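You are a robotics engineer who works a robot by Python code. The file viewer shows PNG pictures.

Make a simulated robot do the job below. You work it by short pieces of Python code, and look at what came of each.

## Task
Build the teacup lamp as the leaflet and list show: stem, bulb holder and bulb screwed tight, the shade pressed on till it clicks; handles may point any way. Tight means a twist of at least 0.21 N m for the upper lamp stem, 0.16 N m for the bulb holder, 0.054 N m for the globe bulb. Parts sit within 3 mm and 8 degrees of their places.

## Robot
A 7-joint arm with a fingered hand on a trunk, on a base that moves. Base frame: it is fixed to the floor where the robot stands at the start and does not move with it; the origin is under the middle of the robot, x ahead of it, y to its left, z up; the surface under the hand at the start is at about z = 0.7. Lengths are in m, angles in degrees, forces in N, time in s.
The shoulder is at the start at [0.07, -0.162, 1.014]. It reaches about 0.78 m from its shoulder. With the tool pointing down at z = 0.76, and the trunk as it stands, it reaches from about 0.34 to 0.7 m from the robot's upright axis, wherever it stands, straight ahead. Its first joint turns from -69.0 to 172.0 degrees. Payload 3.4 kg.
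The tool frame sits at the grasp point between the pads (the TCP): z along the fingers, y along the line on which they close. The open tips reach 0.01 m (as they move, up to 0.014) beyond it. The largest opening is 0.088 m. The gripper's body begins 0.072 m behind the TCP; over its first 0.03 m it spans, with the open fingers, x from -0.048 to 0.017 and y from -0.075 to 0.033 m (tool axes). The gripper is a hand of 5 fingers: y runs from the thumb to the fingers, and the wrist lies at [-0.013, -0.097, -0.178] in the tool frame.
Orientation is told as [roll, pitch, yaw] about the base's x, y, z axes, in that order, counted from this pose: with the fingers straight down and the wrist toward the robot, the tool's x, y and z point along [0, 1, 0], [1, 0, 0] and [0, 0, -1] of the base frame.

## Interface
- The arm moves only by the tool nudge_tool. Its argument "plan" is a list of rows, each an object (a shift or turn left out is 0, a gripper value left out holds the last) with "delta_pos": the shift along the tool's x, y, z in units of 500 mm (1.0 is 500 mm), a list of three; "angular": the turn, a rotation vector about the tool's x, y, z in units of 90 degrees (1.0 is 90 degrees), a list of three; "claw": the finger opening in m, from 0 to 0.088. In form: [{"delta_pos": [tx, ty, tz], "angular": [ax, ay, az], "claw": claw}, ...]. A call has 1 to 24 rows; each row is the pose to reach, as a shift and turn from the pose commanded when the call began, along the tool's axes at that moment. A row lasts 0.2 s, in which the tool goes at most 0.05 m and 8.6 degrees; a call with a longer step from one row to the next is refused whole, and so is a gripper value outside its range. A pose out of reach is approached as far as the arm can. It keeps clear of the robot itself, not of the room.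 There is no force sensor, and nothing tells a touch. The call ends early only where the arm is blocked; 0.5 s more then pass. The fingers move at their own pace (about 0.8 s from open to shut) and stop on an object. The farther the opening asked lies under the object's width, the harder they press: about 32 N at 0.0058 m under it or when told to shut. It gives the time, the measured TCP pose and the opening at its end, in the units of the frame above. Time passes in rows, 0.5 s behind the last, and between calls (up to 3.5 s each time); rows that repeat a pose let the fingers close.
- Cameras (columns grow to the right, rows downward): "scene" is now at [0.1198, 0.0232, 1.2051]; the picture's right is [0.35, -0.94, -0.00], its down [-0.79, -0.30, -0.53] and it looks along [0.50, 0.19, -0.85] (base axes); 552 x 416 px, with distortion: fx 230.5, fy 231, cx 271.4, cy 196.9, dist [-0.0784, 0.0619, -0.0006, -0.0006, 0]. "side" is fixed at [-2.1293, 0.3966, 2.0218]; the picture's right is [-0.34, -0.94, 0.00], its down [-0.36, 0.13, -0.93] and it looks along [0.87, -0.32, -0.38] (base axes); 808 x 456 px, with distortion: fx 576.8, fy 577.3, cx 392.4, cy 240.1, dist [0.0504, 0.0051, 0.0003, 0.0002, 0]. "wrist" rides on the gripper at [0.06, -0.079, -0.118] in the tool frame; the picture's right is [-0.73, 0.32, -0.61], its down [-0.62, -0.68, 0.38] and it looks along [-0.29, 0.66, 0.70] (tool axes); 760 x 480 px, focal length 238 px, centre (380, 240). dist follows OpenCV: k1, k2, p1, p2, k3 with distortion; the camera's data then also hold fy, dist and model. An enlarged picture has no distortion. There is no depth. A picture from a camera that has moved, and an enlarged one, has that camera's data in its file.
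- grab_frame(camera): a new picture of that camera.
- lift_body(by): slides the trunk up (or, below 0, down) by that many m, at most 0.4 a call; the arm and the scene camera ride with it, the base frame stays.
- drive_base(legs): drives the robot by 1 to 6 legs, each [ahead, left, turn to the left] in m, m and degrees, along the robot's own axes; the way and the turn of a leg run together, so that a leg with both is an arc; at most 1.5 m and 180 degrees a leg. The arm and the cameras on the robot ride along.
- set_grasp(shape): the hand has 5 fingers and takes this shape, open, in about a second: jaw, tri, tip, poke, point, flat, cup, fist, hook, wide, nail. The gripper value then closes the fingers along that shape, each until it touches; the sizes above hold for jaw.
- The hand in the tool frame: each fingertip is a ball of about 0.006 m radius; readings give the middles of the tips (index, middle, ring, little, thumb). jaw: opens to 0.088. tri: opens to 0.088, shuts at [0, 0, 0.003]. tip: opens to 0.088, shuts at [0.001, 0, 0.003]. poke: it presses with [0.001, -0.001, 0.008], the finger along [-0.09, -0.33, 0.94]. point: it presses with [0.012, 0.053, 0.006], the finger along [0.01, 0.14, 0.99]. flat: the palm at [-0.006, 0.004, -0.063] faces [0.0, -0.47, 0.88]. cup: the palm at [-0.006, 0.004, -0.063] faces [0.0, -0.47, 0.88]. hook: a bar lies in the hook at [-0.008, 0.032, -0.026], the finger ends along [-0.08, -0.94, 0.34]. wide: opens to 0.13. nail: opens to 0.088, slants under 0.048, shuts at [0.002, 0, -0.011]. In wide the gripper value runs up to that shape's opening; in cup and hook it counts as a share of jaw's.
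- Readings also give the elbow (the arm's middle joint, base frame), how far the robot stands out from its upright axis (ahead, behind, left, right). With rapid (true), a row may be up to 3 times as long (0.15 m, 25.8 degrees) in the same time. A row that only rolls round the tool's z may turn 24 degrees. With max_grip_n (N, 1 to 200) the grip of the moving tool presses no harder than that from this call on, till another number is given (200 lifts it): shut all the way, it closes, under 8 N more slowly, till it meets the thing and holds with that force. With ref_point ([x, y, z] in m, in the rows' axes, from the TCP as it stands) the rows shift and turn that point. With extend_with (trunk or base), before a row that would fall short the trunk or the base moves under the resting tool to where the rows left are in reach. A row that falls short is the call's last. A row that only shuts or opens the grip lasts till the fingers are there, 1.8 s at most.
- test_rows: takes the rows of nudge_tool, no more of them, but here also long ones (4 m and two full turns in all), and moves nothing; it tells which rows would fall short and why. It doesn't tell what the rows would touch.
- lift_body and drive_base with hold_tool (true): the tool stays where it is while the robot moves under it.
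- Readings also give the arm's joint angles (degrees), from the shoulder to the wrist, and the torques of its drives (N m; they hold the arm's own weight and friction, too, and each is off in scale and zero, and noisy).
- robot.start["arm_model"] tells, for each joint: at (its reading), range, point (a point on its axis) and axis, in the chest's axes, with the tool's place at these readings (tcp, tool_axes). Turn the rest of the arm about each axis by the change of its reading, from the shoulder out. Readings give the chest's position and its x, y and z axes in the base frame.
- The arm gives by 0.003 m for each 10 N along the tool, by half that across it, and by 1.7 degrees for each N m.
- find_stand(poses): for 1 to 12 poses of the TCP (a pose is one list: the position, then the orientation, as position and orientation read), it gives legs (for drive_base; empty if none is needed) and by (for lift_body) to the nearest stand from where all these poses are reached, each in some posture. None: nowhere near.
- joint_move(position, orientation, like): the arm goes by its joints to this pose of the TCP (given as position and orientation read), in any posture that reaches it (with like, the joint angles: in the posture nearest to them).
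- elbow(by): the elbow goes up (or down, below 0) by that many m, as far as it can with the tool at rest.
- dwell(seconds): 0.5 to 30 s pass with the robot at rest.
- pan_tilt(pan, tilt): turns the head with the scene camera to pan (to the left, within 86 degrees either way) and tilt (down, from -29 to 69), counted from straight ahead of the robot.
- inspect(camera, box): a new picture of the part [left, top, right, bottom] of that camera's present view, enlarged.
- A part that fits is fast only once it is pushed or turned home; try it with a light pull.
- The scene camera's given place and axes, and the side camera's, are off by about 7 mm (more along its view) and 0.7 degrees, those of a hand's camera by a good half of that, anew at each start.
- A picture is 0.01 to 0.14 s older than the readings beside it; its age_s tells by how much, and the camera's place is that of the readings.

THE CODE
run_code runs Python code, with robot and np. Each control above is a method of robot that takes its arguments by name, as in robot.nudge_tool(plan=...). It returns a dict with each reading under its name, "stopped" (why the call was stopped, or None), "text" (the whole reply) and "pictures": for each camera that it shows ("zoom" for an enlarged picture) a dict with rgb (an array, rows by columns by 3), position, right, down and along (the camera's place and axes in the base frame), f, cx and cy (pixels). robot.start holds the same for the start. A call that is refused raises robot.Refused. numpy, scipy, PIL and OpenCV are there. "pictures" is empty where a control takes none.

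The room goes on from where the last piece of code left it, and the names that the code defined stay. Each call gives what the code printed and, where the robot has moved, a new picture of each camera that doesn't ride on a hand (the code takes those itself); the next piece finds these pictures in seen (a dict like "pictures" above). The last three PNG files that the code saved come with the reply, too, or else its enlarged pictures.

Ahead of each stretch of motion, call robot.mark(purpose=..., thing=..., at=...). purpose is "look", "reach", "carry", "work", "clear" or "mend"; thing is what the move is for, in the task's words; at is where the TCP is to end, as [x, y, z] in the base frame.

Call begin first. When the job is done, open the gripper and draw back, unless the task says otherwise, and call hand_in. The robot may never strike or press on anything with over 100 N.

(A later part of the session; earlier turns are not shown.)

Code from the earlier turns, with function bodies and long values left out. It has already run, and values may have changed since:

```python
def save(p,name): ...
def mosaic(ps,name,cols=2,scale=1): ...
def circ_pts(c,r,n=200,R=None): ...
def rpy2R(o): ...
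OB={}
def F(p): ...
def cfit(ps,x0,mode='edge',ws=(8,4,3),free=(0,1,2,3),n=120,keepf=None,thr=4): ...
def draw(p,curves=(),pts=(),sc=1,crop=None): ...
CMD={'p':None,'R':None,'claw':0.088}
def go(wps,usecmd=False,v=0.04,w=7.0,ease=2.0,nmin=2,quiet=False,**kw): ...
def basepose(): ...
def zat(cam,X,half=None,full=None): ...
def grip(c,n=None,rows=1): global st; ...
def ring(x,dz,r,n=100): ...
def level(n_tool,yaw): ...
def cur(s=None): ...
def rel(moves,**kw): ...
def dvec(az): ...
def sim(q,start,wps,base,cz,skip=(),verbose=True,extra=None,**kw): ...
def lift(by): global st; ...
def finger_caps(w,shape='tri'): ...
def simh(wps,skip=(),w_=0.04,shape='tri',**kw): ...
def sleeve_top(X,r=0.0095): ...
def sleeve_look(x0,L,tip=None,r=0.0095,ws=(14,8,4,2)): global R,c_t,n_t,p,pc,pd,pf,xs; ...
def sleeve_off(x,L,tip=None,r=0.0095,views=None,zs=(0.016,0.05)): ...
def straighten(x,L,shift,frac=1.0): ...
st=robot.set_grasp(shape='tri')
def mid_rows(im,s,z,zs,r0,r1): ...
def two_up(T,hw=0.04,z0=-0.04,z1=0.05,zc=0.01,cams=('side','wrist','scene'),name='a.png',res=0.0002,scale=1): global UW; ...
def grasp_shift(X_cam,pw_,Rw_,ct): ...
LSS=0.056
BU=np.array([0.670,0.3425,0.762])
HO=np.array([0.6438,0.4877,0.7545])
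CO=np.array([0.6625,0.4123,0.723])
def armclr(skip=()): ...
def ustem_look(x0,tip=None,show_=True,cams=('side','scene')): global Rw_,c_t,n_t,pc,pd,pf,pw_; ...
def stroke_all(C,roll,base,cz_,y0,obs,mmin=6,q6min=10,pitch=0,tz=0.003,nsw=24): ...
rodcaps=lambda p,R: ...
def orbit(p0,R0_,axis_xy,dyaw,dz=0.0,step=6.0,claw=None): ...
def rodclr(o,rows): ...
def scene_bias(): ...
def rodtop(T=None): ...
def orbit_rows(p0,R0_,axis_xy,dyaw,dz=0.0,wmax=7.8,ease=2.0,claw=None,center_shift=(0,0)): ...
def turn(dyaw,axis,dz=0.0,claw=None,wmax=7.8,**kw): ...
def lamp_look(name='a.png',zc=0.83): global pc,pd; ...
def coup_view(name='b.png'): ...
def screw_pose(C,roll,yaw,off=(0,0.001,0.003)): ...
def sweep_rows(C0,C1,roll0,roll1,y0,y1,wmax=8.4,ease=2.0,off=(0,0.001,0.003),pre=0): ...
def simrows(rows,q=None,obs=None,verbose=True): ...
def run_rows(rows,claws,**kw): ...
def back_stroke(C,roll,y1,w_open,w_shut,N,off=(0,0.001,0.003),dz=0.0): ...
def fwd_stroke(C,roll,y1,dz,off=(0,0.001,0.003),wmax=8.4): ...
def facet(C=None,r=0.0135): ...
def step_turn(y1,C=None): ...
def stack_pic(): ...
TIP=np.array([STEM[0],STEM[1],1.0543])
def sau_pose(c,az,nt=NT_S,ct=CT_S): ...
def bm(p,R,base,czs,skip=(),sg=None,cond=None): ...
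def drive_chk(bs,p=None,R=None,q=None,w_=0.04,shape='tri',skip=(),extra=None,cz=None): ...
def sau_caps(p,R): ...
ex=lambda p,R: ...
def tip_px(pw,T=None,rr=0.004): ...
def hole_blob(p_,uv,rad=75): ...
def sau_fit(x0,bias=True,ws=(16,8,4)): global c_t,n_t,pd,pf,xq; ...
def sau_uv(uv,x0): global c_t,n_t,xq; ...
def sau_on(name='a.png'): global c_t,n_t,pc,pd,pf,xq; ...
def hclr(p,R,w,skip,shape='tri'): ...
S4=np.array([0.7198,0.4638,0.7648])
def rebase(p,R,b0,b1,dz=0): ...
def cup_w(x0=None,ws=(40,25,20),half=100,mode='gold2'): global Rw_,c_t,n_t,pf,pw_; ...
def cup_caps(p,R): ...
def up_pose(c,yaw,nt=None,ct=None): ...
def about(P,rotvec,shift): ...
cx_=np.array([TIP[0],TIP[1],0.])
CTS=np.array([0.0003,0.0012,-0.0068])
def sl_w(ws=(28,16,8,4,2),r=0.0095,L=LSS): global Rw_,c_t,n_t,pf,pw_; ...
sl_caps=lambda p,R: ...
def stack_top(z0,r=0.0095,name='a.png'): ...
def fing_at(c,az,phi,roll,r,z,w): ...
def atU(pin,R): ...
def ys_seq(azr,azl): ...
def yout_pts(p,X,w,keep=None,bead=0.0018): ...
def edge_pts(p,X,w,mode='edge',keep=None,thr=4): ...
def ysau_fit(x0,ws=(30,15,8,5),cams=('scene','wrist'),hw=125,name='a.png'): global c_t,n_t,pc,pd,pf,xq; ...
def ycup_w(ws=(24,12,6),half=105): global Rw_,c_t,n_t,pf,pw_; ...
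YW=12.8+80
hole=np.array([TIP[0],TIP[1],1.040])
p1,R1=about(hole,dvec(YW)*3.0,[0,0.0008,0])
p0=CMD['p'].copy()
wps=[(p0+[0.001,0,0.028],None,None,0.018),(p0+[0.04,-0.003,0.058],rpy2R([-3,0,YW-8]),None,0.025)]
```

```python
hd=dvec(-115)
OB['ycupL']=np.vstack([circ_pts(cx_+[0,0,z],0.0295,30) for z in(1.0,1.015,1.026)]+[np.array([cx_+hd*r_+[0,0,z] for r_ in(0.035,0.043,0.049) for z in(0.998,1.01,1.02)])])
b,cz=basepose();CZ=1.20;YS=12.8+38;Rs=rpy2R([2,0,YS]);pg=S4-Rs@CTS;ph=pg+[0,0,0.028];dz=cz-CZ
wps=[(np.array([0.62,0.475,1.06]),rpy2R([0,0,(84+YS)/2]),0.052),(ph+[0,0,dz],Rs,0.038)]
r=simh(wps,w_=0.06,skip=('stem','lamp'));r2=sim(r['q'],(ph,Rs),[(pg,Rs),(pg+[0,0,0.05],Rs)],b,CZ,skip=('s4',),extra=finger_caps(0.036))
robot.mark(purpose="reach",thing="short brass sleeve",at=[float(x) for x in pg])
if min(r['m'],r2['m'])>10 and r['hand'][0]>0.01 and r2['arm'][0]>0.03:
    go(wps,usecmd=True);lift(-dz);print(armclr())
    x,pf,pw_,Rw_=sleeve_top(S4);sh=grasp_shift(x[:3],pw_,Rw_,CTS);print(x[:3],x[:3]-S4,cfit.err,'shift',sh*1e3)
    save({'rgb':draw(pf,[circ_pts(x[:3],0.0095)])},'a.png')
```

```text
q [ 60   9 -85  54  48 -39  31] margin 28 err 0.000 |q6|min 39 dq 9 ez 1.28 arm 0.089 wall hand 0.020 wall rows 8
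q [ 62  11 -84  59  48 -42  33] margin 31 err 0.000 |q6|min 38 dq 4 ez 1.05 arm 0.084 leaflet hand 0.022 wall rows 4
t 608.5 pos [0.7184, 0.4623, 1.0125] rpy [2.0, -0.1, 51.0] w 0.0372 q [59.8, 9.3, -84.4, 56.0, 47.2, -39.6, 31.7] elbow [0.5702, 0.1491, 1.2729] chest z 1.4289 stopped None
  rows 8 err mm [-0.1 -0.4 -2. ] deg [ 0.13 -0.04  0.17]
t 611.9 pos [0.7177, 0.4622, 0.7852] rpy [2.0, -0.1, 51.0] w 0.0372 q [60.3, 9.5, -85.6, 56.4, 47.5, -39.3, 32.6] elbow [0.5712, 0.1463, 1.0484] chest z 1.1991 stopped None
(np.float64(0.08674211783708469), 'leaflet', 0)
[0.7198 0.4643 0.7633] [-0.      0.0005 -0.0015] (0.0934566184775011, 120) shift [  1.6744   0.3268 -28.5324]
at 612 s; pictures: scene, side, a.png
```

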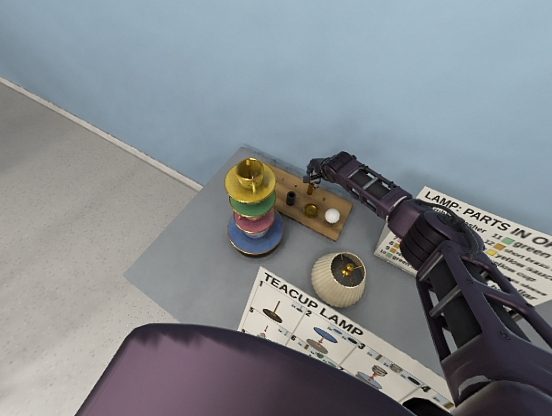

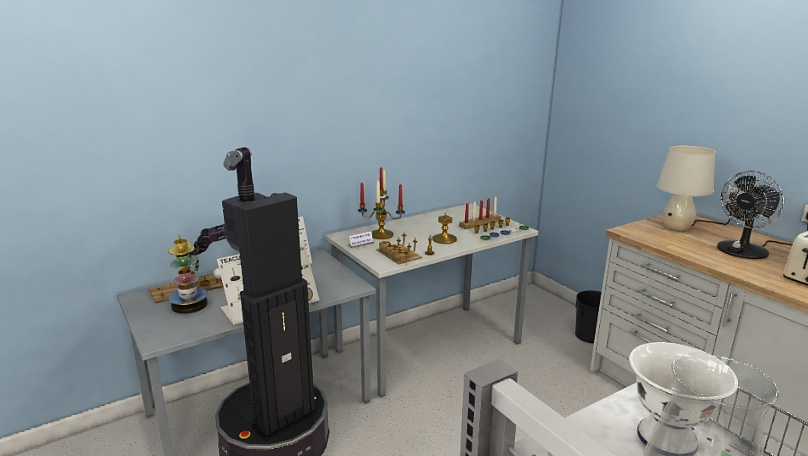

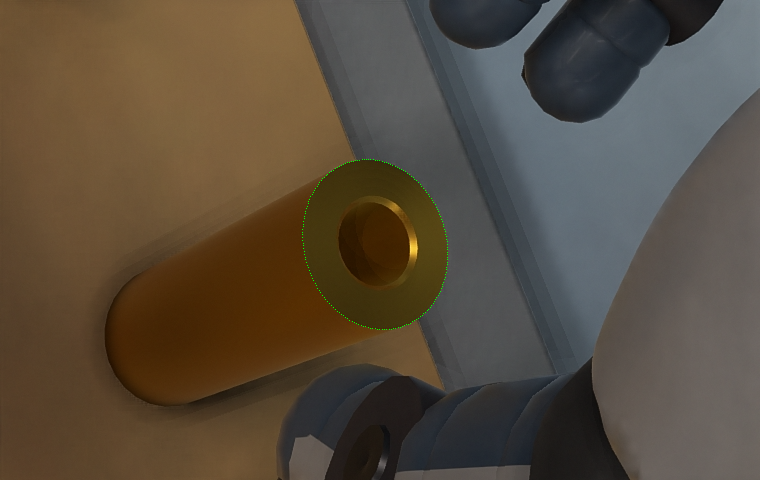

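```python
go([(CMD['p']+sh+[0,0,0.0005],None,0.028)],usecmd=True,v=0.012)
x,pf,pw_,Rw_=sleeve_top(S4);ct_=Rw_.T@(x[:3]-pw_);print(cfit.err,'in tool',ct_)
if abs(ct_[0]-0.0002)<0.0011 and abs(ct_[1]-0.0012)<0.0015:
    grip(0.0135,12)
    robot.mark(purpose="carry",thing="short brass sleeve",at=[float(TIP[0]),float(TIP[1]),1.03])
    rel([[0,0,0.018],[-0.004,-0.004,0.05]],v=0.012)
    c_t=ct_.copy();n_t=Rs.T@np.array([0,0,1.]);xs=sl_w();save({'rgb':draw(pf,[ring(xs,0,0.0095,50),ring(xs,-LSS,0.0095,50)])},'a.png')
else: save({'rgb':draw(pf,[circ_pts(x[:3],0.0095)])},'a.png')
```

```text
t 613.7 pos [0.7187, 0.4623, 0.7564] rpy [2.0, -0.1, 51.0] w 0.0293 q [58.0, 6.2, -85.6, 47.9, 49.5, -34.3, 27.8] elbow [0.56, 0.1591, 1.0333] chest z 1.1993 stopped None
  rows 5 err mm [-1.4 -0.9 -0.8] deg [ 0.11 -0.    0.18]
(0.13257166719602334, 120) in tool [ 0.001   0.0012 -0.0066]
grip w 0.016 tips [[0.0075, 0.0123, 0.0029], [-0.0077, 0.0123, 0.002], [-0.0206, -0.0062, -0.0507], [-0.0303, -0.0068, -0.0546], [0.0003, -0.0114, 0.0019]] stopped None
t 617.0 pos [0.7182, 0.4588, 0.807] rpy [2.0, -0.1, 51.0] w 0.016 q [61.2, 12.1, -83.9, 62.2, 46.6, -43.1, 33.9] elbow [0.5791, 0.1366, 1.0545] chest z 1.1993 stopped None
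  rows 7 err mm [ 1.3 -0.3 -1.3] deg [ 0.08 -0.04  0.21]
top [0.7186 0.461  0.813 ] tilt [-2.3  0.6] (0.14, 108) c_t [ 0.001   0.0022 -0.0067] n_t [ 0.0523  0.0398 -0.9978] [[0.0075, 0.0123, 0.0029], [-0.0077, 0.0123, 0.002], [-0.0003, -0.0132, 0.0013]]
at 617 s; pictures: scene, side, a.png
```

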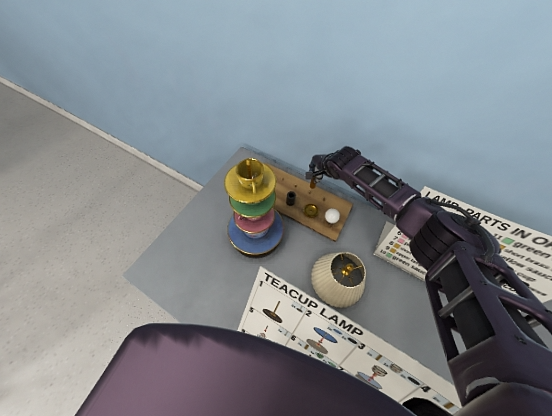

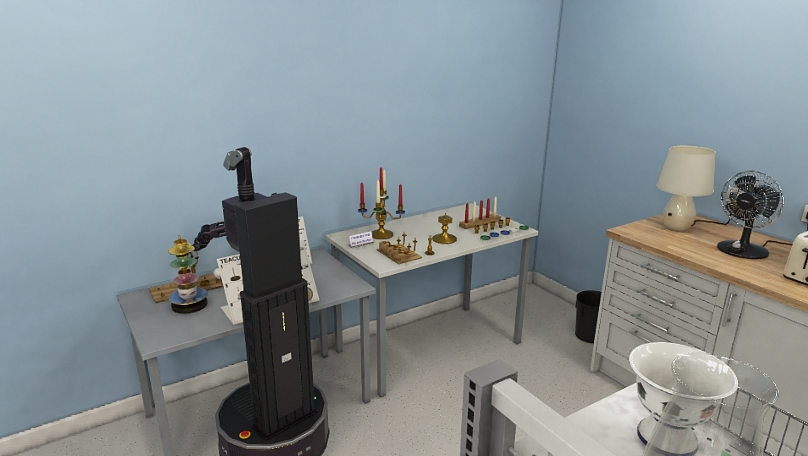

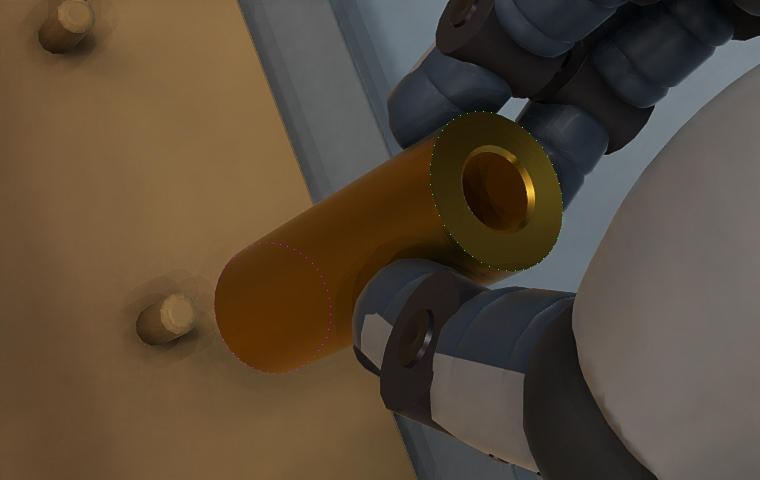

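```python
OB.pop('s4',None)
b,cz=basepose();CZ=1.432;lift(CZ-cz);xs=sl_w();YW=12.8+70
tg=up_pose(TIP+[0,0,LSS+0.006],YW);p0=CMD['p']
wps=[(np.array([0.60,0.475,1.11]),level(n_t,(YS+YW)/2+6)),(tg[0]+[0.035,0.0,0.012],tg[1]),tg+(None,0.02)]
b,cz=basepose();r=sim(st['joint angles'],(CMD['p'],CMD['R']),wps,b,cz,extra=lambda p,R:finger_caps(0.015)(p,R)+sl_caps(p,R))
if r['m']>10 and r['hand'][0]>0.004:
    go(wps,usecmd=True);xs=sl_w();xw_,xs,xf=sleeve_look(xs,LSS,tip=TIP)
    try: o=sleeve_off(xs,LSS,tip=TIP,zs=(0.008,0.026))
    except Exception as e: print('off failed',e)
    two_up(TIP,hw=0.025,z0=-0.04,z1=0.05,zc=0.01,res=0.000125,name='b.png')
```

```text
t 620.3 pos [0.7185, 0.4581, 1.0389] rpy [2.0, -0.1, 51.0] w 0.0154 q [61.7, 12.3, -84.8, 62.4, 46.9, -42.8, 34.5] elbow [0.5772, 0.1354, 1.288] chest z 1.4314 stopped None
top [0.7195 0.46   1.0467] tilt [-0.2  0.3] (0.17, 106) c_t [ 0.0007  0.0012 -0.0066] n_t [ 0.0347  0.0069 -0.9994] [[0.0074, 0.0116, 0.0039], [-0.0071, 0.0122, 0.002], [0.0004, -0.0132, 0.0024]]
q [ 64  11 -90 103  43 -59  39] margin 22 err 0.000 |q6|min 43 dq 8 ez 1.29 arm 0.098 wall hand 0.010 rod rows 10
t 622.7 pos [0.4836, 0.4886, 1.1091] rpy [1.9, -0.3, 82.6] w 0.0137 q [62.9, 10.7, -89.6, 103.7, 42.1, -60.2, 39.0] elbow [0.5766, 0.1431, 1.296] chest z 1.4322 stopped None
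  rows 10 err mm [ 1.3 -0.4  0. ] deg [-0.13 -0.1  -0.18]
top [0.4844 0.4914 1.1166] tilt [-0.7  1.3] (0.21, 110) c_t [ 0.0006  0.0014 -0.0062] n_t [ 0.0107  0.0201 -0.9997] [[0.0074, 0.0116, 0.0039], [-0.007, 0.0123, 0.003], [0.0004, -0.0132, 0.0024]]
wrist top [0.4844 0.4914 1.1166] tilt [-0.7  1.4] bottom-tip [ 0.6 -0.2  6.3] (0.16, 110)
all top [0.484  0.4908 1.1174] tilt [-0.5  1.2] bottom-tip [ 0.3 -0.6  7.1] (0.45, 203)
fixed top [0.483  0.4897 1.1174] tilt [-0.8  1.5] bottom-tip [-0.9 -2.   7.1] (0.34, 113)
c_t [ 0.0006  0.0014 -0.0062] n_t [ 0.0103  0.02   -0.9997] [[0.0074, 0.0116, 0.0039], [-0.007, 0.0123, 0.003], [0.0004, -0.0132, 0.0024]]
wrist dir [ 0.72 -0.69  0.  ] stem -0.7 (0.07, 60) sleeve [ 0.  -0.1] (0.23, 37) off 1.2
side dir [ 0.04 -1.    0.  ] stem 0.1 (0.49, 60) sleeve [1.1 1.4] (0.43, 60) off 1.8
scene dir [ 0.78 -0.63  0.  ] stem -1.9 (0.56, 22) sleeve [ 0.1 -0.3] (0.21, 27) off 2.1
offset [ 0.7368 -1.7394] res [ 0.4879 -0.0554 -0.4499]
side l [ 0.04 -1.  ] elev 20.3
wrist l [ 0.72 -0.69] elev 62.0
scene l [ 0.78 -0.63] elev 61.7
at 623 s; pictures: scene, side, a.png, b.png
```

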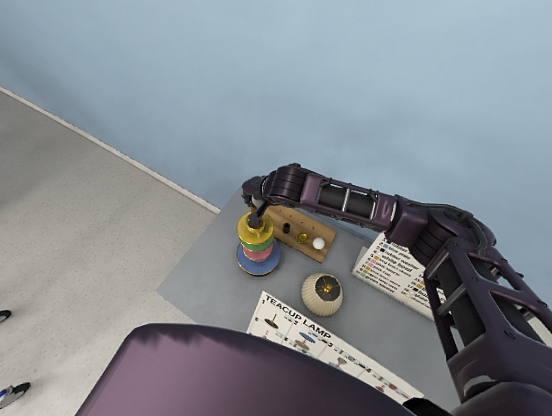

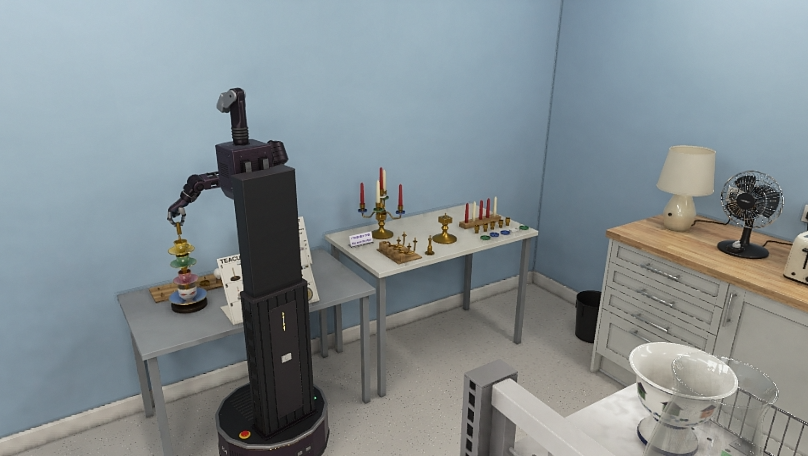

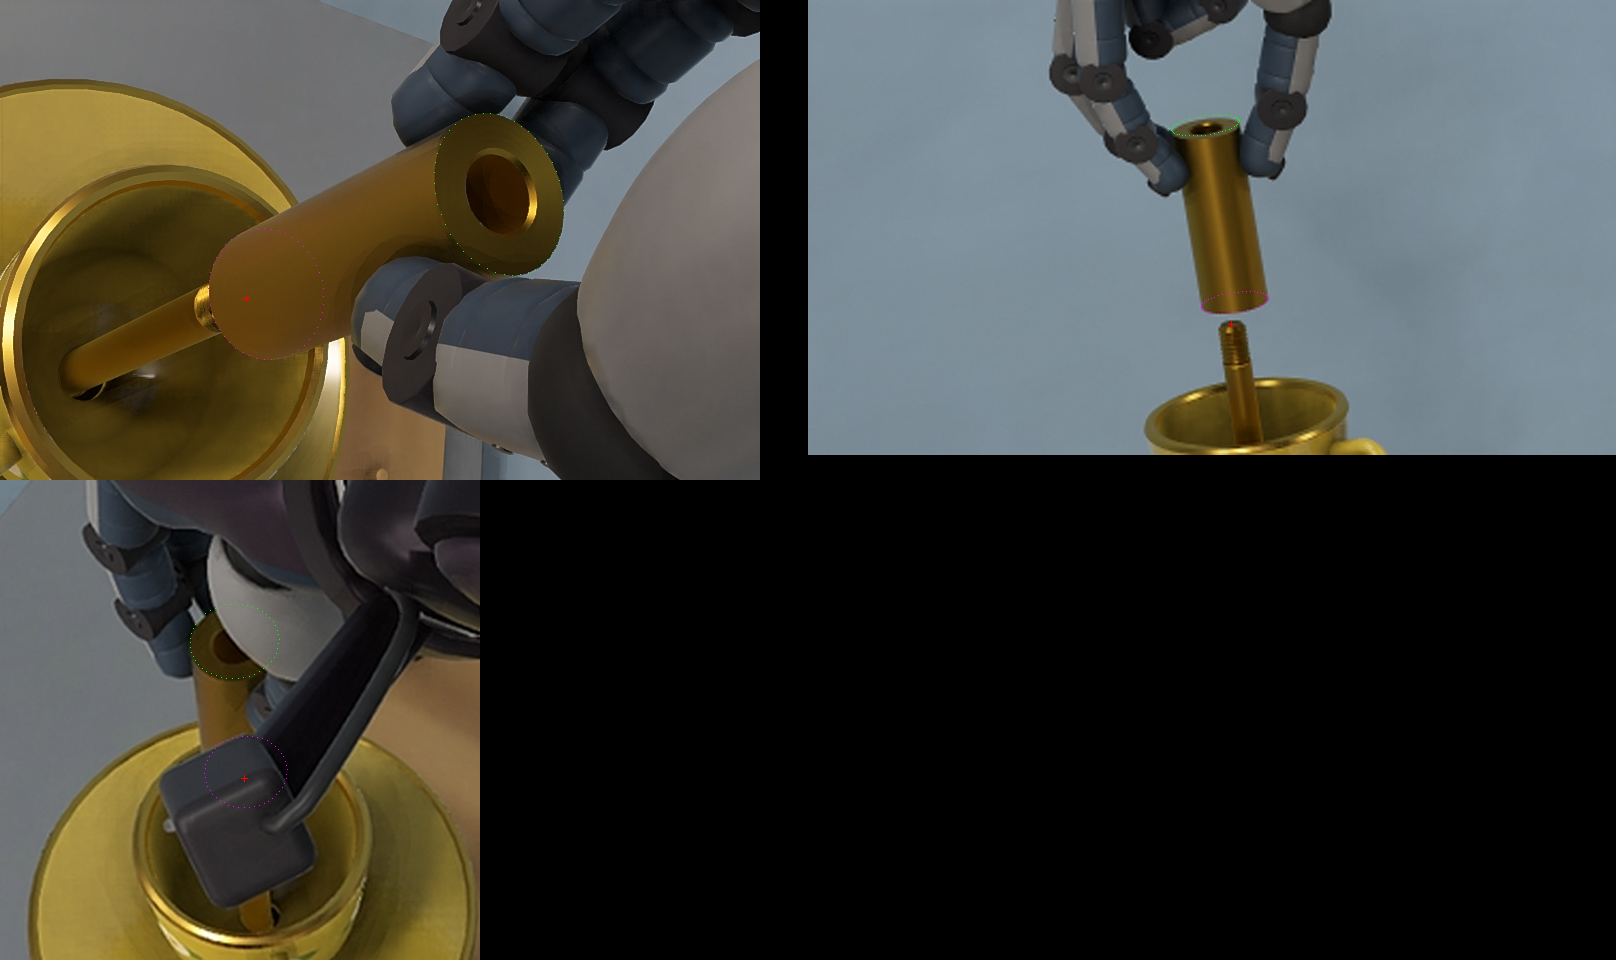

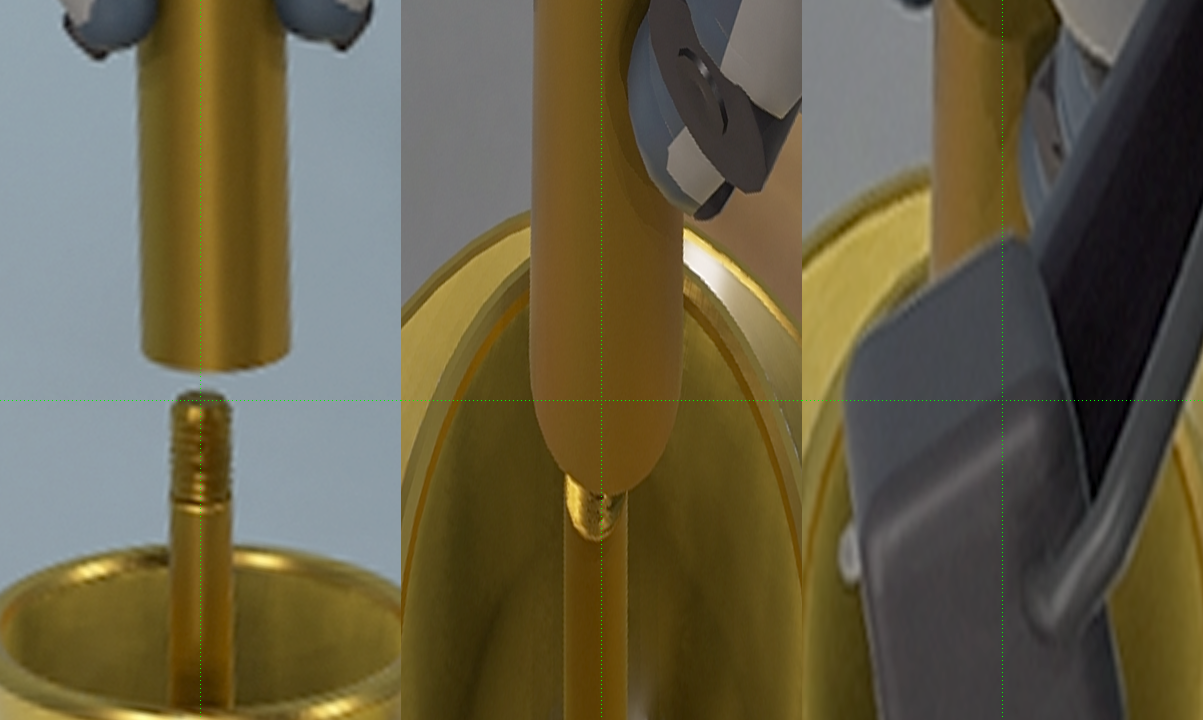

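```python
p1,R1=straighten(xw_,LSS,[0,0.0018,0],0.8)
go([(p1+[0,0,-0.004],R1,None,0.003),(p1+[0,0,-0.016],R1,None,0.004)],usecmd=True,w=3)
xs=sl_w();print(st['joint torques']);two_up(TIP,hw=0.025,z0=-0.04,z1=0.05,zc=0.01,res=0.000125,name='b.png',cams=('side','wrist'))
im,s,z,l,_=UW['side'];print(mid_rows(im,s,z,[0.025,0.015,0.005,-0.004],0.006,0.013))
```

```text
t 624.7 pos [0.4831, 0.4885, 1.0932] rpy [1.0, -0.8, 82.6] w 0.0126 q [61.7, 10.4, -91.6, 102.4, 38.9, -58.3, 39.9] elbow [0.5754, 0.1441, 1.2845] chest z 1.4323 stopped None
  rows 7 err mm [ 1.8 -1.8  0. ] deg [-0.25  0.05 -0.24]
top [0.4845 0.4898 1.0997] tilt [1.9 2. ] (0.27, 105) c_t [-0.0001 -0.0001 -0.0056] n_t [-0.0208 -0.0124 -0.9997] [[0.0067, 0.0115, 0.0038], [-0.0075, 0.0128, 0.0028], [-0.0002, -0.0147, 0.0035]]
[13.09, -2.6, 4.89, 2.12, -0.28, 0.43, 0.23]
side l [ 0.04 -1.  ] elev 20.3
wrist l [ 0.72 -0.7 ] elev 58.7
[[25.   1.2  9.3]
 [15.   0.9  9.4]
 [ 5.   0.5  9.4]
 [-4.   0.4  9.4]]
at 625 s; pictures: scene, side, b.png
```

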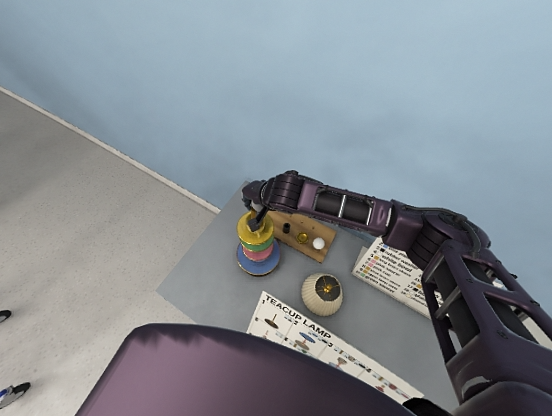

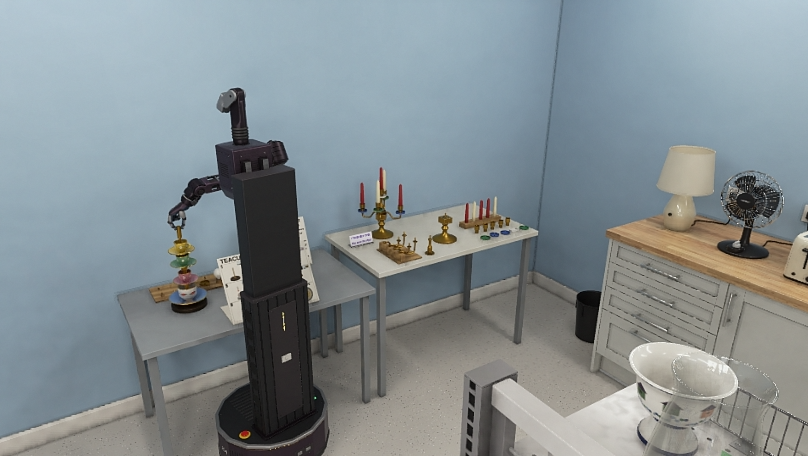

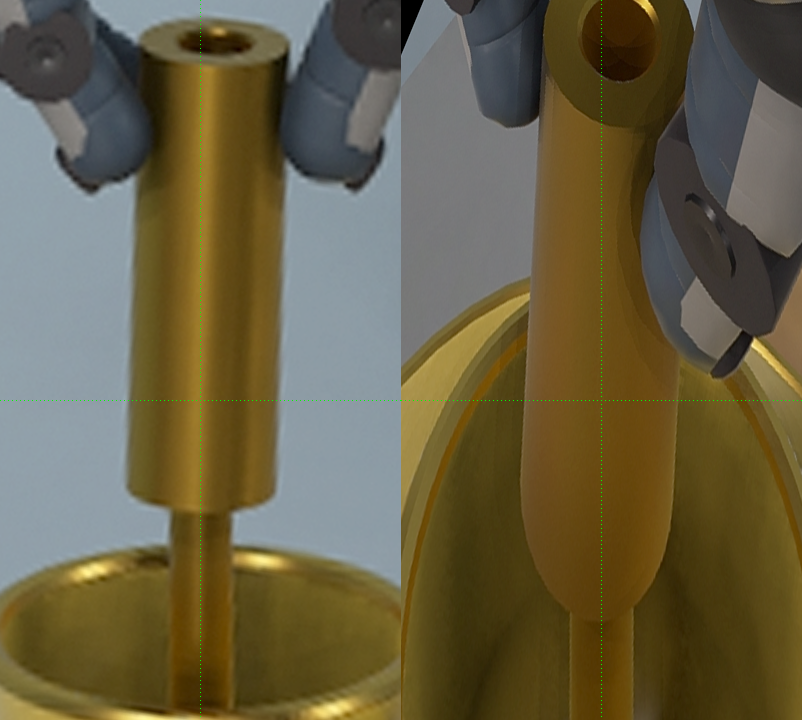

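```python
x=sl_w();print(cur()[0])
two_up(np.array(TIP),z0=-0.04,z1=0.06,cams=('side','wrist'))
```

```text
top [0.4846 0.4898 1.0997] tilt [2.  2.1] (0.28, 105) c_t [-0.0002  0.     -0.0055] n_t [-0.0234 -0.0148 -0.9996] [[0.0067, 0.0115, 0.0038], [-0.0075, 0.0128, 0.0028], [-0.0002, -0.0147, 0.0035]]
[0.4837 0.4892 1.0937]
side l [ 0.04 -1.  ] elev 20.3
wrist l [ 0.72 -0.7 ] elev 58.7
at 625 s; pictures: a.png
```

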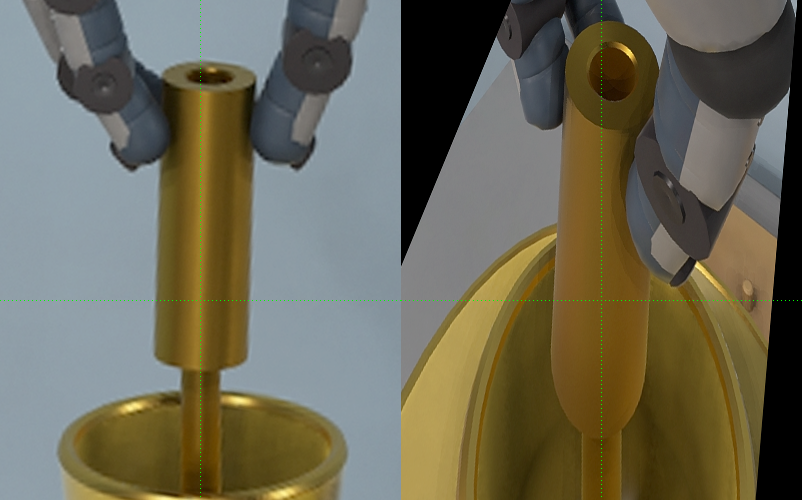

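```python
robot.mark(purpose='carry',thing='short brass sleeve',at=[0.4825,0.4909,1.031])
rel([[-0.0016,0.0012,-0.001],[-0.0016,0.0012,-0.022]],v=0.008)
x=sl_w();print(cur()[0])
two_up(np.array(TIP),z0=-0.05,z1=0.05,cams=('side','wrist'))
```

```text
t 626.3 pos [0.4804, 0.4904, 1.0707] rpy [1.0, -0.8, 82.6] w 0.0127 q [59.2, 9.9, -92.7, 99.7, 36.5, -56.0, 39.4] elbow [0.5669, 0.1461, 1.2727] chest z 1.4323 stopped None
  rows 5 err mm [-0.  -1.  -0.9] deg [-0.24  0.03 -0.23]
top [0.4786 0.4916 1.0788] tilt [ 0.6 -2.3] (0.22, 61) c_t [ 0.0015 -0.0006 -0.0079] n_t [ 0.0562  0.0003 -0.9984] [[0.0082, 0.0124, 0.0041], [-0.0075, 0.0128, 0.0028], [-0.0002, -0.0147, 0.0035]]
[0.4802 0.4913 1.0708]
side l [ 0.04 -1.  ] elev 20.3
wrist l [ 0.68 -0.73] elev 53.9
at 626 s; pictures: scene, side, a.png
```

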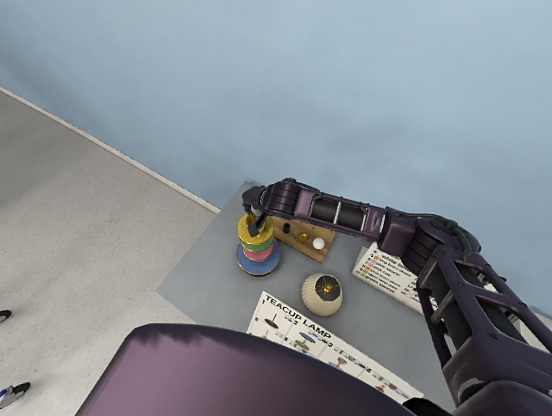

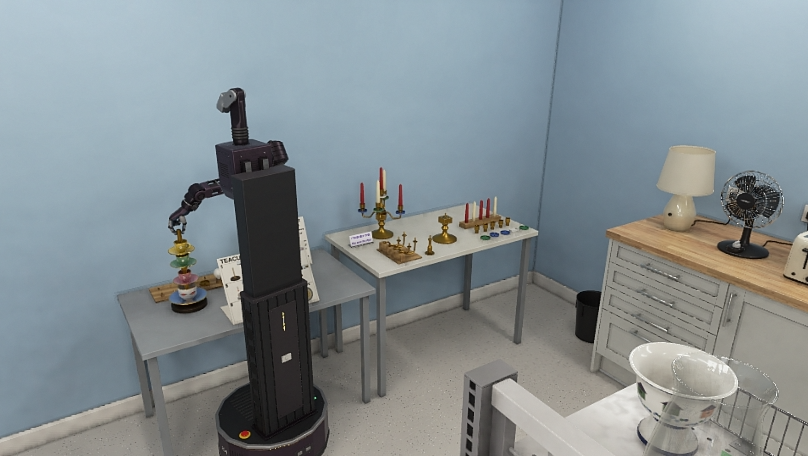

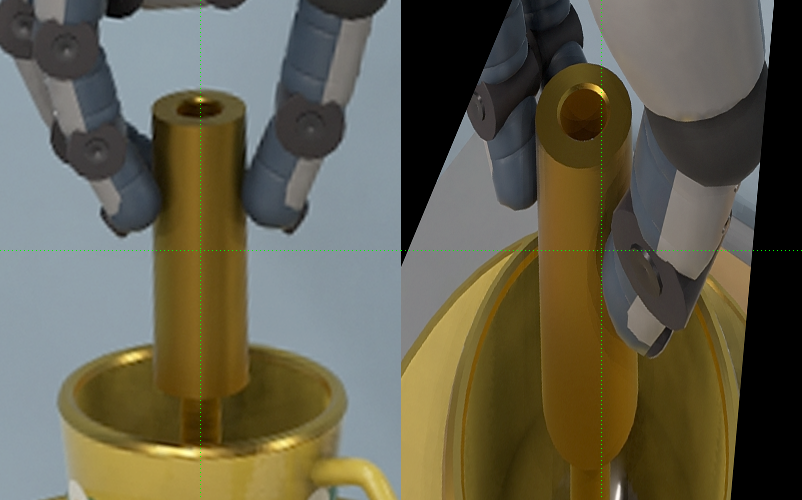

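```python
rel([[0.0018,0,-0.002],[0.002,0,-0.024]],v=0.008)
x=sl_w();print(cur()[0])
two_up(np.array(TIP),z0=-0.06,z1=0.04,zc=-0.01,cams=('side','wrist'))
```

```text
t 628.0 pos [0.4832, 0.4902, 1.0455] rpy [1.0, -0.8, 82.5] w 0.0127 q [56.6, 9.6, -93.7, 96.0, 34.6, -52.7, 38.1] elbow [0.5609, 0.1431, 1.2622] chest z 1.4323 stopped None
  rows 6 err mm [ 1.2 -1.  -1.8] deg [-0.26 -0.   -0.29]
top [0.4789 0.4873 1.0592] tilt [ 5.5 -4.7] (0.21, 71) c_t [ 0.0044 -0.0054 -0.013 ] n_t [ 0.0844 -0.0906 -0.9923] [[0.0082, 0.0124, 0.0041], [-0.0075, 0.0128, 0.0028], [-0.0002, -0.0147, 0.0035]]
[0.4835 0.4912 1.0459]
side l [ 0.04 -1.  ] elev 20.3
wrist l [ 0.7  -0.71] elev 48.8
at 628 s; pictures: scene, side, a.png
```

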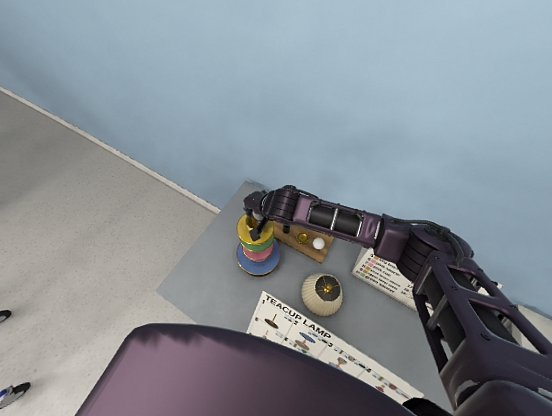

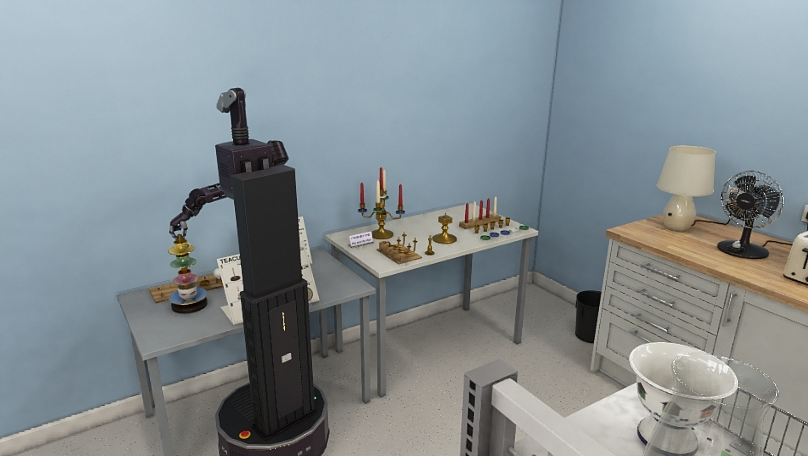

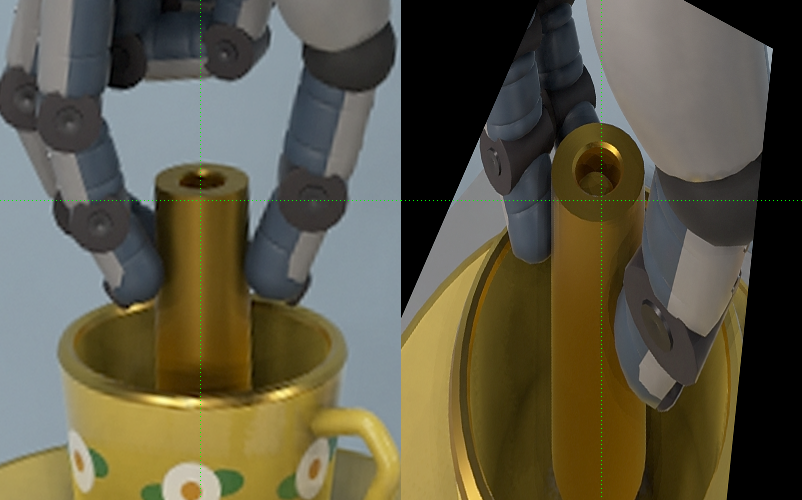

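```python
rel([[-0.0006,0.0003,-0.019]],v=0.007)
two_up(np.array([TIP[0],TIP[1],1.0365]),z0=-0.04,z1=0.05,zc=0.0,cams=('side','wrist'))
print(cur()[0])
```

```text
t 629.3 pos [0.4809, 0.491, 1.0272] rpy [1.0, -0.8, 82.6] w 0.0127 q [54.7, 9.1, -94.3, 93.3, 33.0, -50.5, 37.5] elbow [0.5541, 0.1415, 1.2497] chest z 1.4323 stopped None
  rows 5 err mm [-0.3 -1.  -1.3] deg [-0.26  0.02 -0.23]
side l [ 0.04 -1.  ] elev 20.7
wrist l [ 0.69 -0.72] elev 48.0
[0.4813 0.4914 1.0274]
at 629 s; pictures: scene, side, a.png
```

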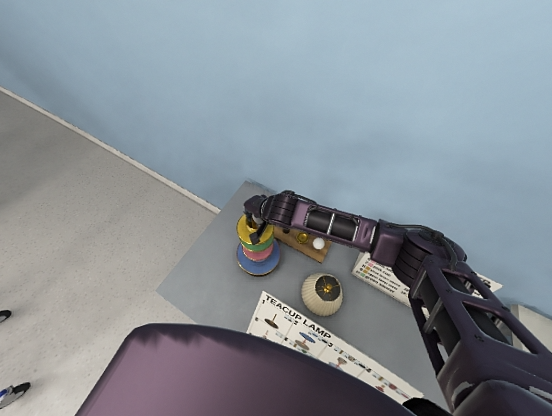

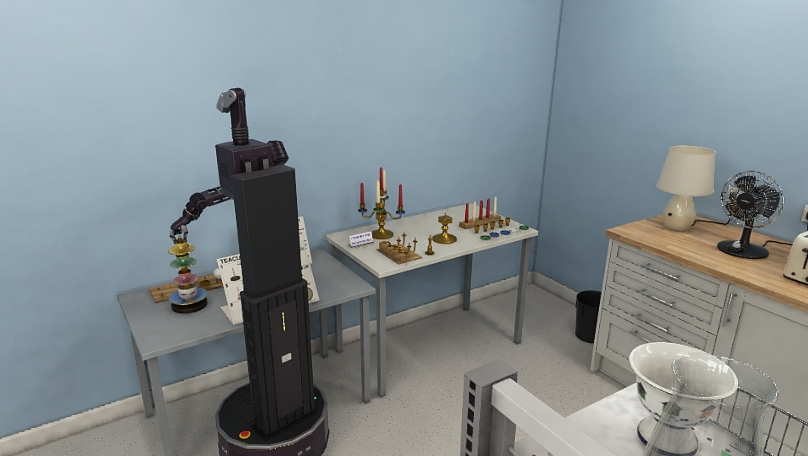

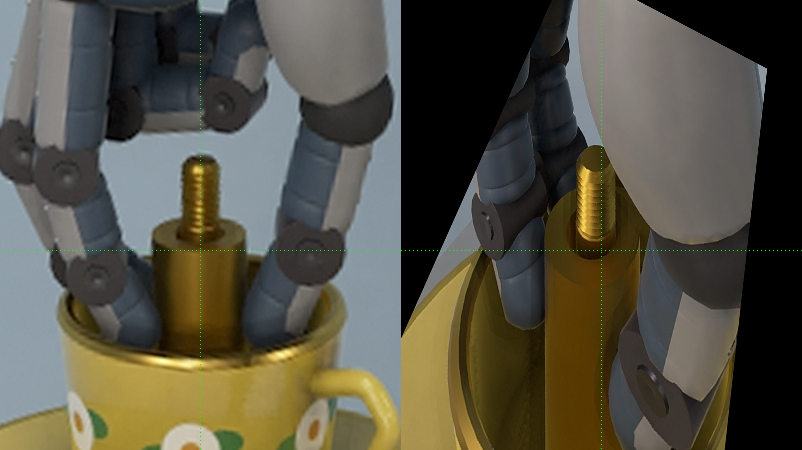

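```python
robot.mark(purpose='clear',thing='short brass sleeve',at=[0.4825,0.4909,1.085])
grip(0.0198)
rel([([0.0005,0,0.022],0.0198),([0.0005,0,0.062],0.034)],v=0.02)
stack_top(1.0365)
```

```text
grip w 0.0187 tips [[0.0084, 0.0147, 0.0049], [-0.0086, 0.0149, 0.0027], [-0.0204, -0.0063, -0.0472], [-0.0311, -0.0058, -0.0524], [0.0006, -0.0175, 0.0036]] stopped None
t 632.4 pos [0.482, 0.4908, 1.0897] rpy [1.0, -0.8, 82.6] w 0.0338 q [61.2, 10.1, -91.6, 101.8, 38.6, -58.0, 39.7] elbow [0.5735, 0.1448, 1.281] chest z 1.4318 stopped None
  rows 6 err mm [ 0.4 -1.2 -0.6] deg [-0.25 -0.03 -0.22]
at 632 s; pictures: scene, side, a.png
```

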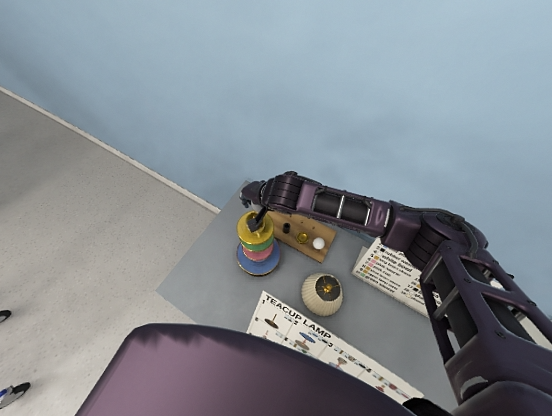

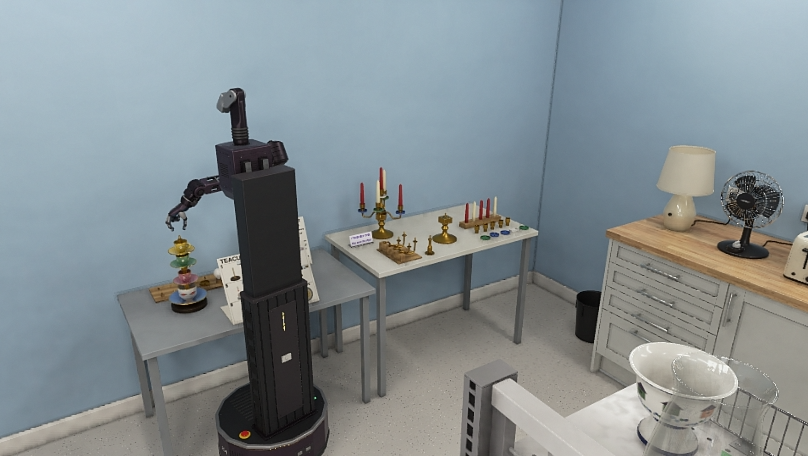

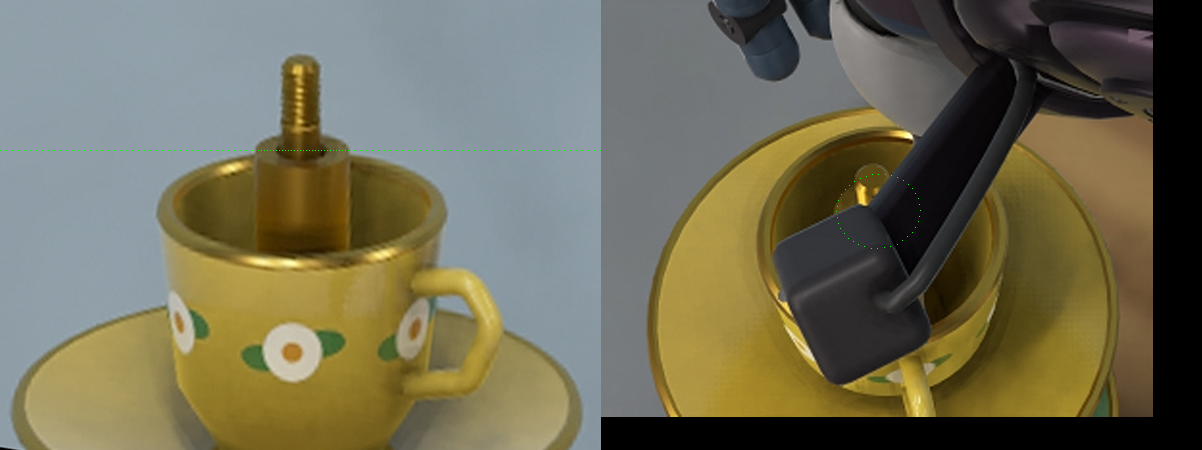

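```python
print(HO,CO,BU)
for k,v in OB.items(): print(k,v if len(str(v))<200 else str(v)[:200])
ims=[]
for X,h in [(CO,14),(HO,14),(BU,14),(np.array([0.5475,0.216,0.77]),30)]:
    p=F(zat('scene',np.array(X[:3]),half=h));ims.append(p['rgb'])
mosaic(ims,'a.png',cols=2)
```

```text
[0.6438 0.4877 0.7545] [0.6625 0.4123 0.723 ] [0.67   0.3425 0.762 ]
leaflet [[ 0.22    0.3156  0.71  ]
 [ 0.2233  0.3014  0.7099]
 [ 0.2266  0.2872  0.7099]
 ...
 [ 0.4525 -0.0294  0.9742]
 [ 0.4557 -0.0434  0.9744]
 [ 0.4588 -0.0574  0.9747]]
list [[ 0.6884  0.1779  0.707 ]
 [ 0.6913  0.1634  0.707 ]
 [ 0.6941  0.1489  0.707 ]
 ...
 [ 0.8457 -0.1072  0.9483]
 [ 0.8486 -0.1218  0.9483]
 [ 0.8515 -0.1363  0.9483]]
leafback [[0.2376 0.2181 0.705 ]
 [0.2518 0.2213 0.705 ]
 [0.266  0.2245 0.705 ]
 [0.2801 0.2277 0.705 ]
 [0.2943 0.2309 0.705 ]
 [0.3085 0.2342 0.705 ]
 [0.3227 0.2374 0.705 ]
 [0.3369 0.2406 0.705 ]
 [0.3511
wall [[ 0.5652  1.4615  0.7   ]
 [ 0.5739  1.4234  0.7   ]
 [ 0.5826  1.3852  0.7   ]
 ...
 [ 0.9467 -0.2174  1.5   ]
 [ 0.9554 -0.2556  1.5   ]
 [ 0.964  -0.2937  1.5   ]]
holder [[0.6598 0.4877 0.71  ]
 [0.6551 0.4991 0.71  ]
 [0.6438 0.5037 0.71  ]
 [0.6325 0.4991 0.71  ]
 [0.6278 0.4877 0.71  ]
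 [0.6325 0.4764 0.71  ]
 [0.6438 0.4717 0.71  ]
 [0.6551 0.4764 0.71  ]
 [0.6598
bulb [[0.671  0.3401 0.7846]
 [0.6659 0.3445 0.7843]
 [0.6756 0.3441 0.784 ]
 [0.6664 0.3366 0.7837]
 [0.6685 0.3501 0.7834]
 [0.6769 0.3374 0.7831]
 [0.6608 0.3415 0.7828]
 [0.6766 0.35   0.7825]
 [0.6702
collar [[0.6887 0.4123 0.723 ]
 [0.6884 0.4164 0.723 ]
 [0.6874 0.4204 0.723 ]
 [0.6858 0.4242 0.723 ]
 [0.6837 0.4277 0.723 ]
 [0.681  0.4308 0.723 ]
 [0.6779 0.4335 0.723 ]
 [0.6744 0.4356 0.723 ]
 [0.6706
bowl [[0.5245 0.4909 0.745 ]
 [0.5226 0.5033 0.745 ]
 [0.5172 0.5145 0.745 ]
 [0.5087 0.5237 0.745 ]
 [0.4979 0.53   0.745 ]
 [0.4856 0.5328 0.745 ]
 [0.4732 0.5318 0.745 ]
 [0.4615 0.5272 0.745 ]
 [0.4517
shade [[0.6322 0.216  0.7   ]
 [0.6313 0.2281 0.7   ]
 [0.6288 0.2399 0.7   ]
 [0.6245 0.2513 0.7   ]
 [0.6187 0.262  0.7   ]
 [0.6114 0.2717 0.7   ]
 [0.6029 0.2802 0.7   ]
 [0.5932 0.2875 0.7   ]
 [0.5825
lamp [[0.5645 0.4909 0.7   ]
 [0.5636 0.5031 0.7   ]
 [0.5609 0.515  0.7   ]
 [0.5564 0.5265 0.7   ]
 [0.5503 0.5371 0.7   ]
 [0.5426 0.5466 0.7   ]
 [0.5336 0.555  0.7   ]
 [0.5235 0.5619 0.7   ]
 [0.5125
rtable [[ 0.3512 -0.4176  0.756 ]
 [ 0.3805 -0.4109  0.756 ]
 [ 0.4097 -0.4043  0.756 ]
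 ...
 [ 0.9499 -0.6175  1.2   ]
 [ 0.9735 -0.5851  1.2   ]
 [ 0.9882 -0.5478  1.2   ]]
plate [[0.5685 0.4909 0.751 ]
 [0.5676 0.5034 0.751 ]
 [0.5649 0.5157 0.751 ]
 [0.5604 0.5274 0.751 ]
 [0.5542 0.5383 0.751 ]
 [0.5466 0.5483 0.751 ]
 [0.5375 0.557  0.751 ]
 [0.5273 0.5643 0.751 ]
 [0.5161
stem [[0.4825 0.4909 0.74  ]
 [0.4825 0.4909 0.743 ]
 [0.4825 0.4909 0.746 ]
 [0.4825 0.4909 0.749 ]
 [0.4825 0.4909 0.752 ]
 [0.4825 0.4909 0.755 ]
 [0.4825 0.4909 0.758 ]
 [0.4825 0.4909 0.761 ]
 [0.4825
table [[ 0.3413 -0.3737  0.6995]
 [ 0.3608 -0.3692  0.6995]
 [ 0.3803 -0.3648  0.6995]
 ...
 [ 0.6481  0.8035  0.6995]
 [ 0.6676  0.808   0.6995]
 [ 0.6871  0.8124  0.6995]]
psau [[0.54   0.4909 0.8375]
 [0.5397 0.4969 0.8375]
 [0.5388 0.5028 0.8375]
 [0.5372 0.5086 0.8375]
 [0.535  0.5143 0.8375]
 [0.5323 0.5196 0.8375]
 [0.529  0.5247 0.8375]
 [0.5252 0.5293 0.8375]
 [0.521 
pcup [[0.512  0.4909 0.85  ]
 [0.5114 0.497  0.85  ]
 [0.5095 0.5029 0.85  ]
 [0.5064 0.5082 0.85  ]
 [0.5022 0.5128 0.85  ]
 [0.4973 0.5164 0.85  ]
 [0.4916 0.5189 0.85  ]
 [0.4856 0.5202 0.85  ]
 [0.4794
board [[0.6396 0.2991 0.7085]
 [0.6494 0.3014 0.7085]
 [0.6591 0.3036 0.7085]
 ...
 [0.6866 0.679  0.7085]
 [0.6964 0.6812 0.7085]
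 [0.7061 0.6834 0.7085]]
rod [[0.4825 0.4909 0.89  ]
 [0.4825 0.4909 0.898 ]
 [0.4825 0.4909 0.906 ]
 [0.4825 0.4909 0.914 ]
 [0.4825 0.4909 0.922 ]
 [0.4825 0.4909 0.93  ]
 [0.4825 0.4909 0.938 ]
 [0.4825 0.4909 0.946 ]
 [0.4825
gsau [[0.54   0.4909 0.9225]
 [0.5397 0.4969 0.9225]
 [0.5388 0.5028 0.9225]
 [0.5372 0.5086 0.9225]
 [0.535  0.5143 0.9225]
 [0.5323 0.5196 0.9225]
 [0.529  0.5247 0.9225]
 [0.5252 0.5293 0.9225]
 [0.521 
gcupL [[0.512  0.4909 0.935 ]
 [0.5114 0.497  0.935 ]
 [0.5095 0.5029 0.935 ]
 [0.5064 0.5082 0.935 ]
 [0.5022 0.5128 0.935 ]
 [0.4973 0.5164 0.935 ]
 [0.4916 0.5189 0.935 ]
 [0.4856 0.5202 0.935 ]
 [0.4794
gsl [[0.492  0.4909 0.963 ]
 [0.4902 0.4965 0.963 ]
 [0.4854 0.4999 0.963 ]
 [0.4796 0.4999 0.963 ]
 [0.4748 0.4965 0.963 ]
 [0.473  0.4909 0.963 ]
 [0.4748 0.4853 0.963 ]
 [0.4796 0.4818 0.963 ]
 [0.4854
ysauL [[0.54   0.4909 0.987 ]
 [0.5397 0.4969 0.987 ]
 [0.5388 0.5028 0.987 ]
 [0.5372 0.5086 0.987 ]
 [0.535  0.5143 0.987 ]
 [0.5323 0.5196 0.987 ]
 [0.529  0.5247 0.987 ]
 [0.5252 0.5293 0.987 ]
 [0.521 
ycupL [[0.512  0.4909 1.    ]
 [0.5114 0.497  1.    ]
 [0.5095 0.5029 1.    ]
 [0.5064 0.5082 1.    ]
 [0.5022 0.5128 1.    ]
 [0.4973 0.5164 1.    ]
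 [0.4916 0.5189 1.    ]
 [0.4856 0.5202 1.    ]
 [0.4794
at 632 s; pictures: a.png
```

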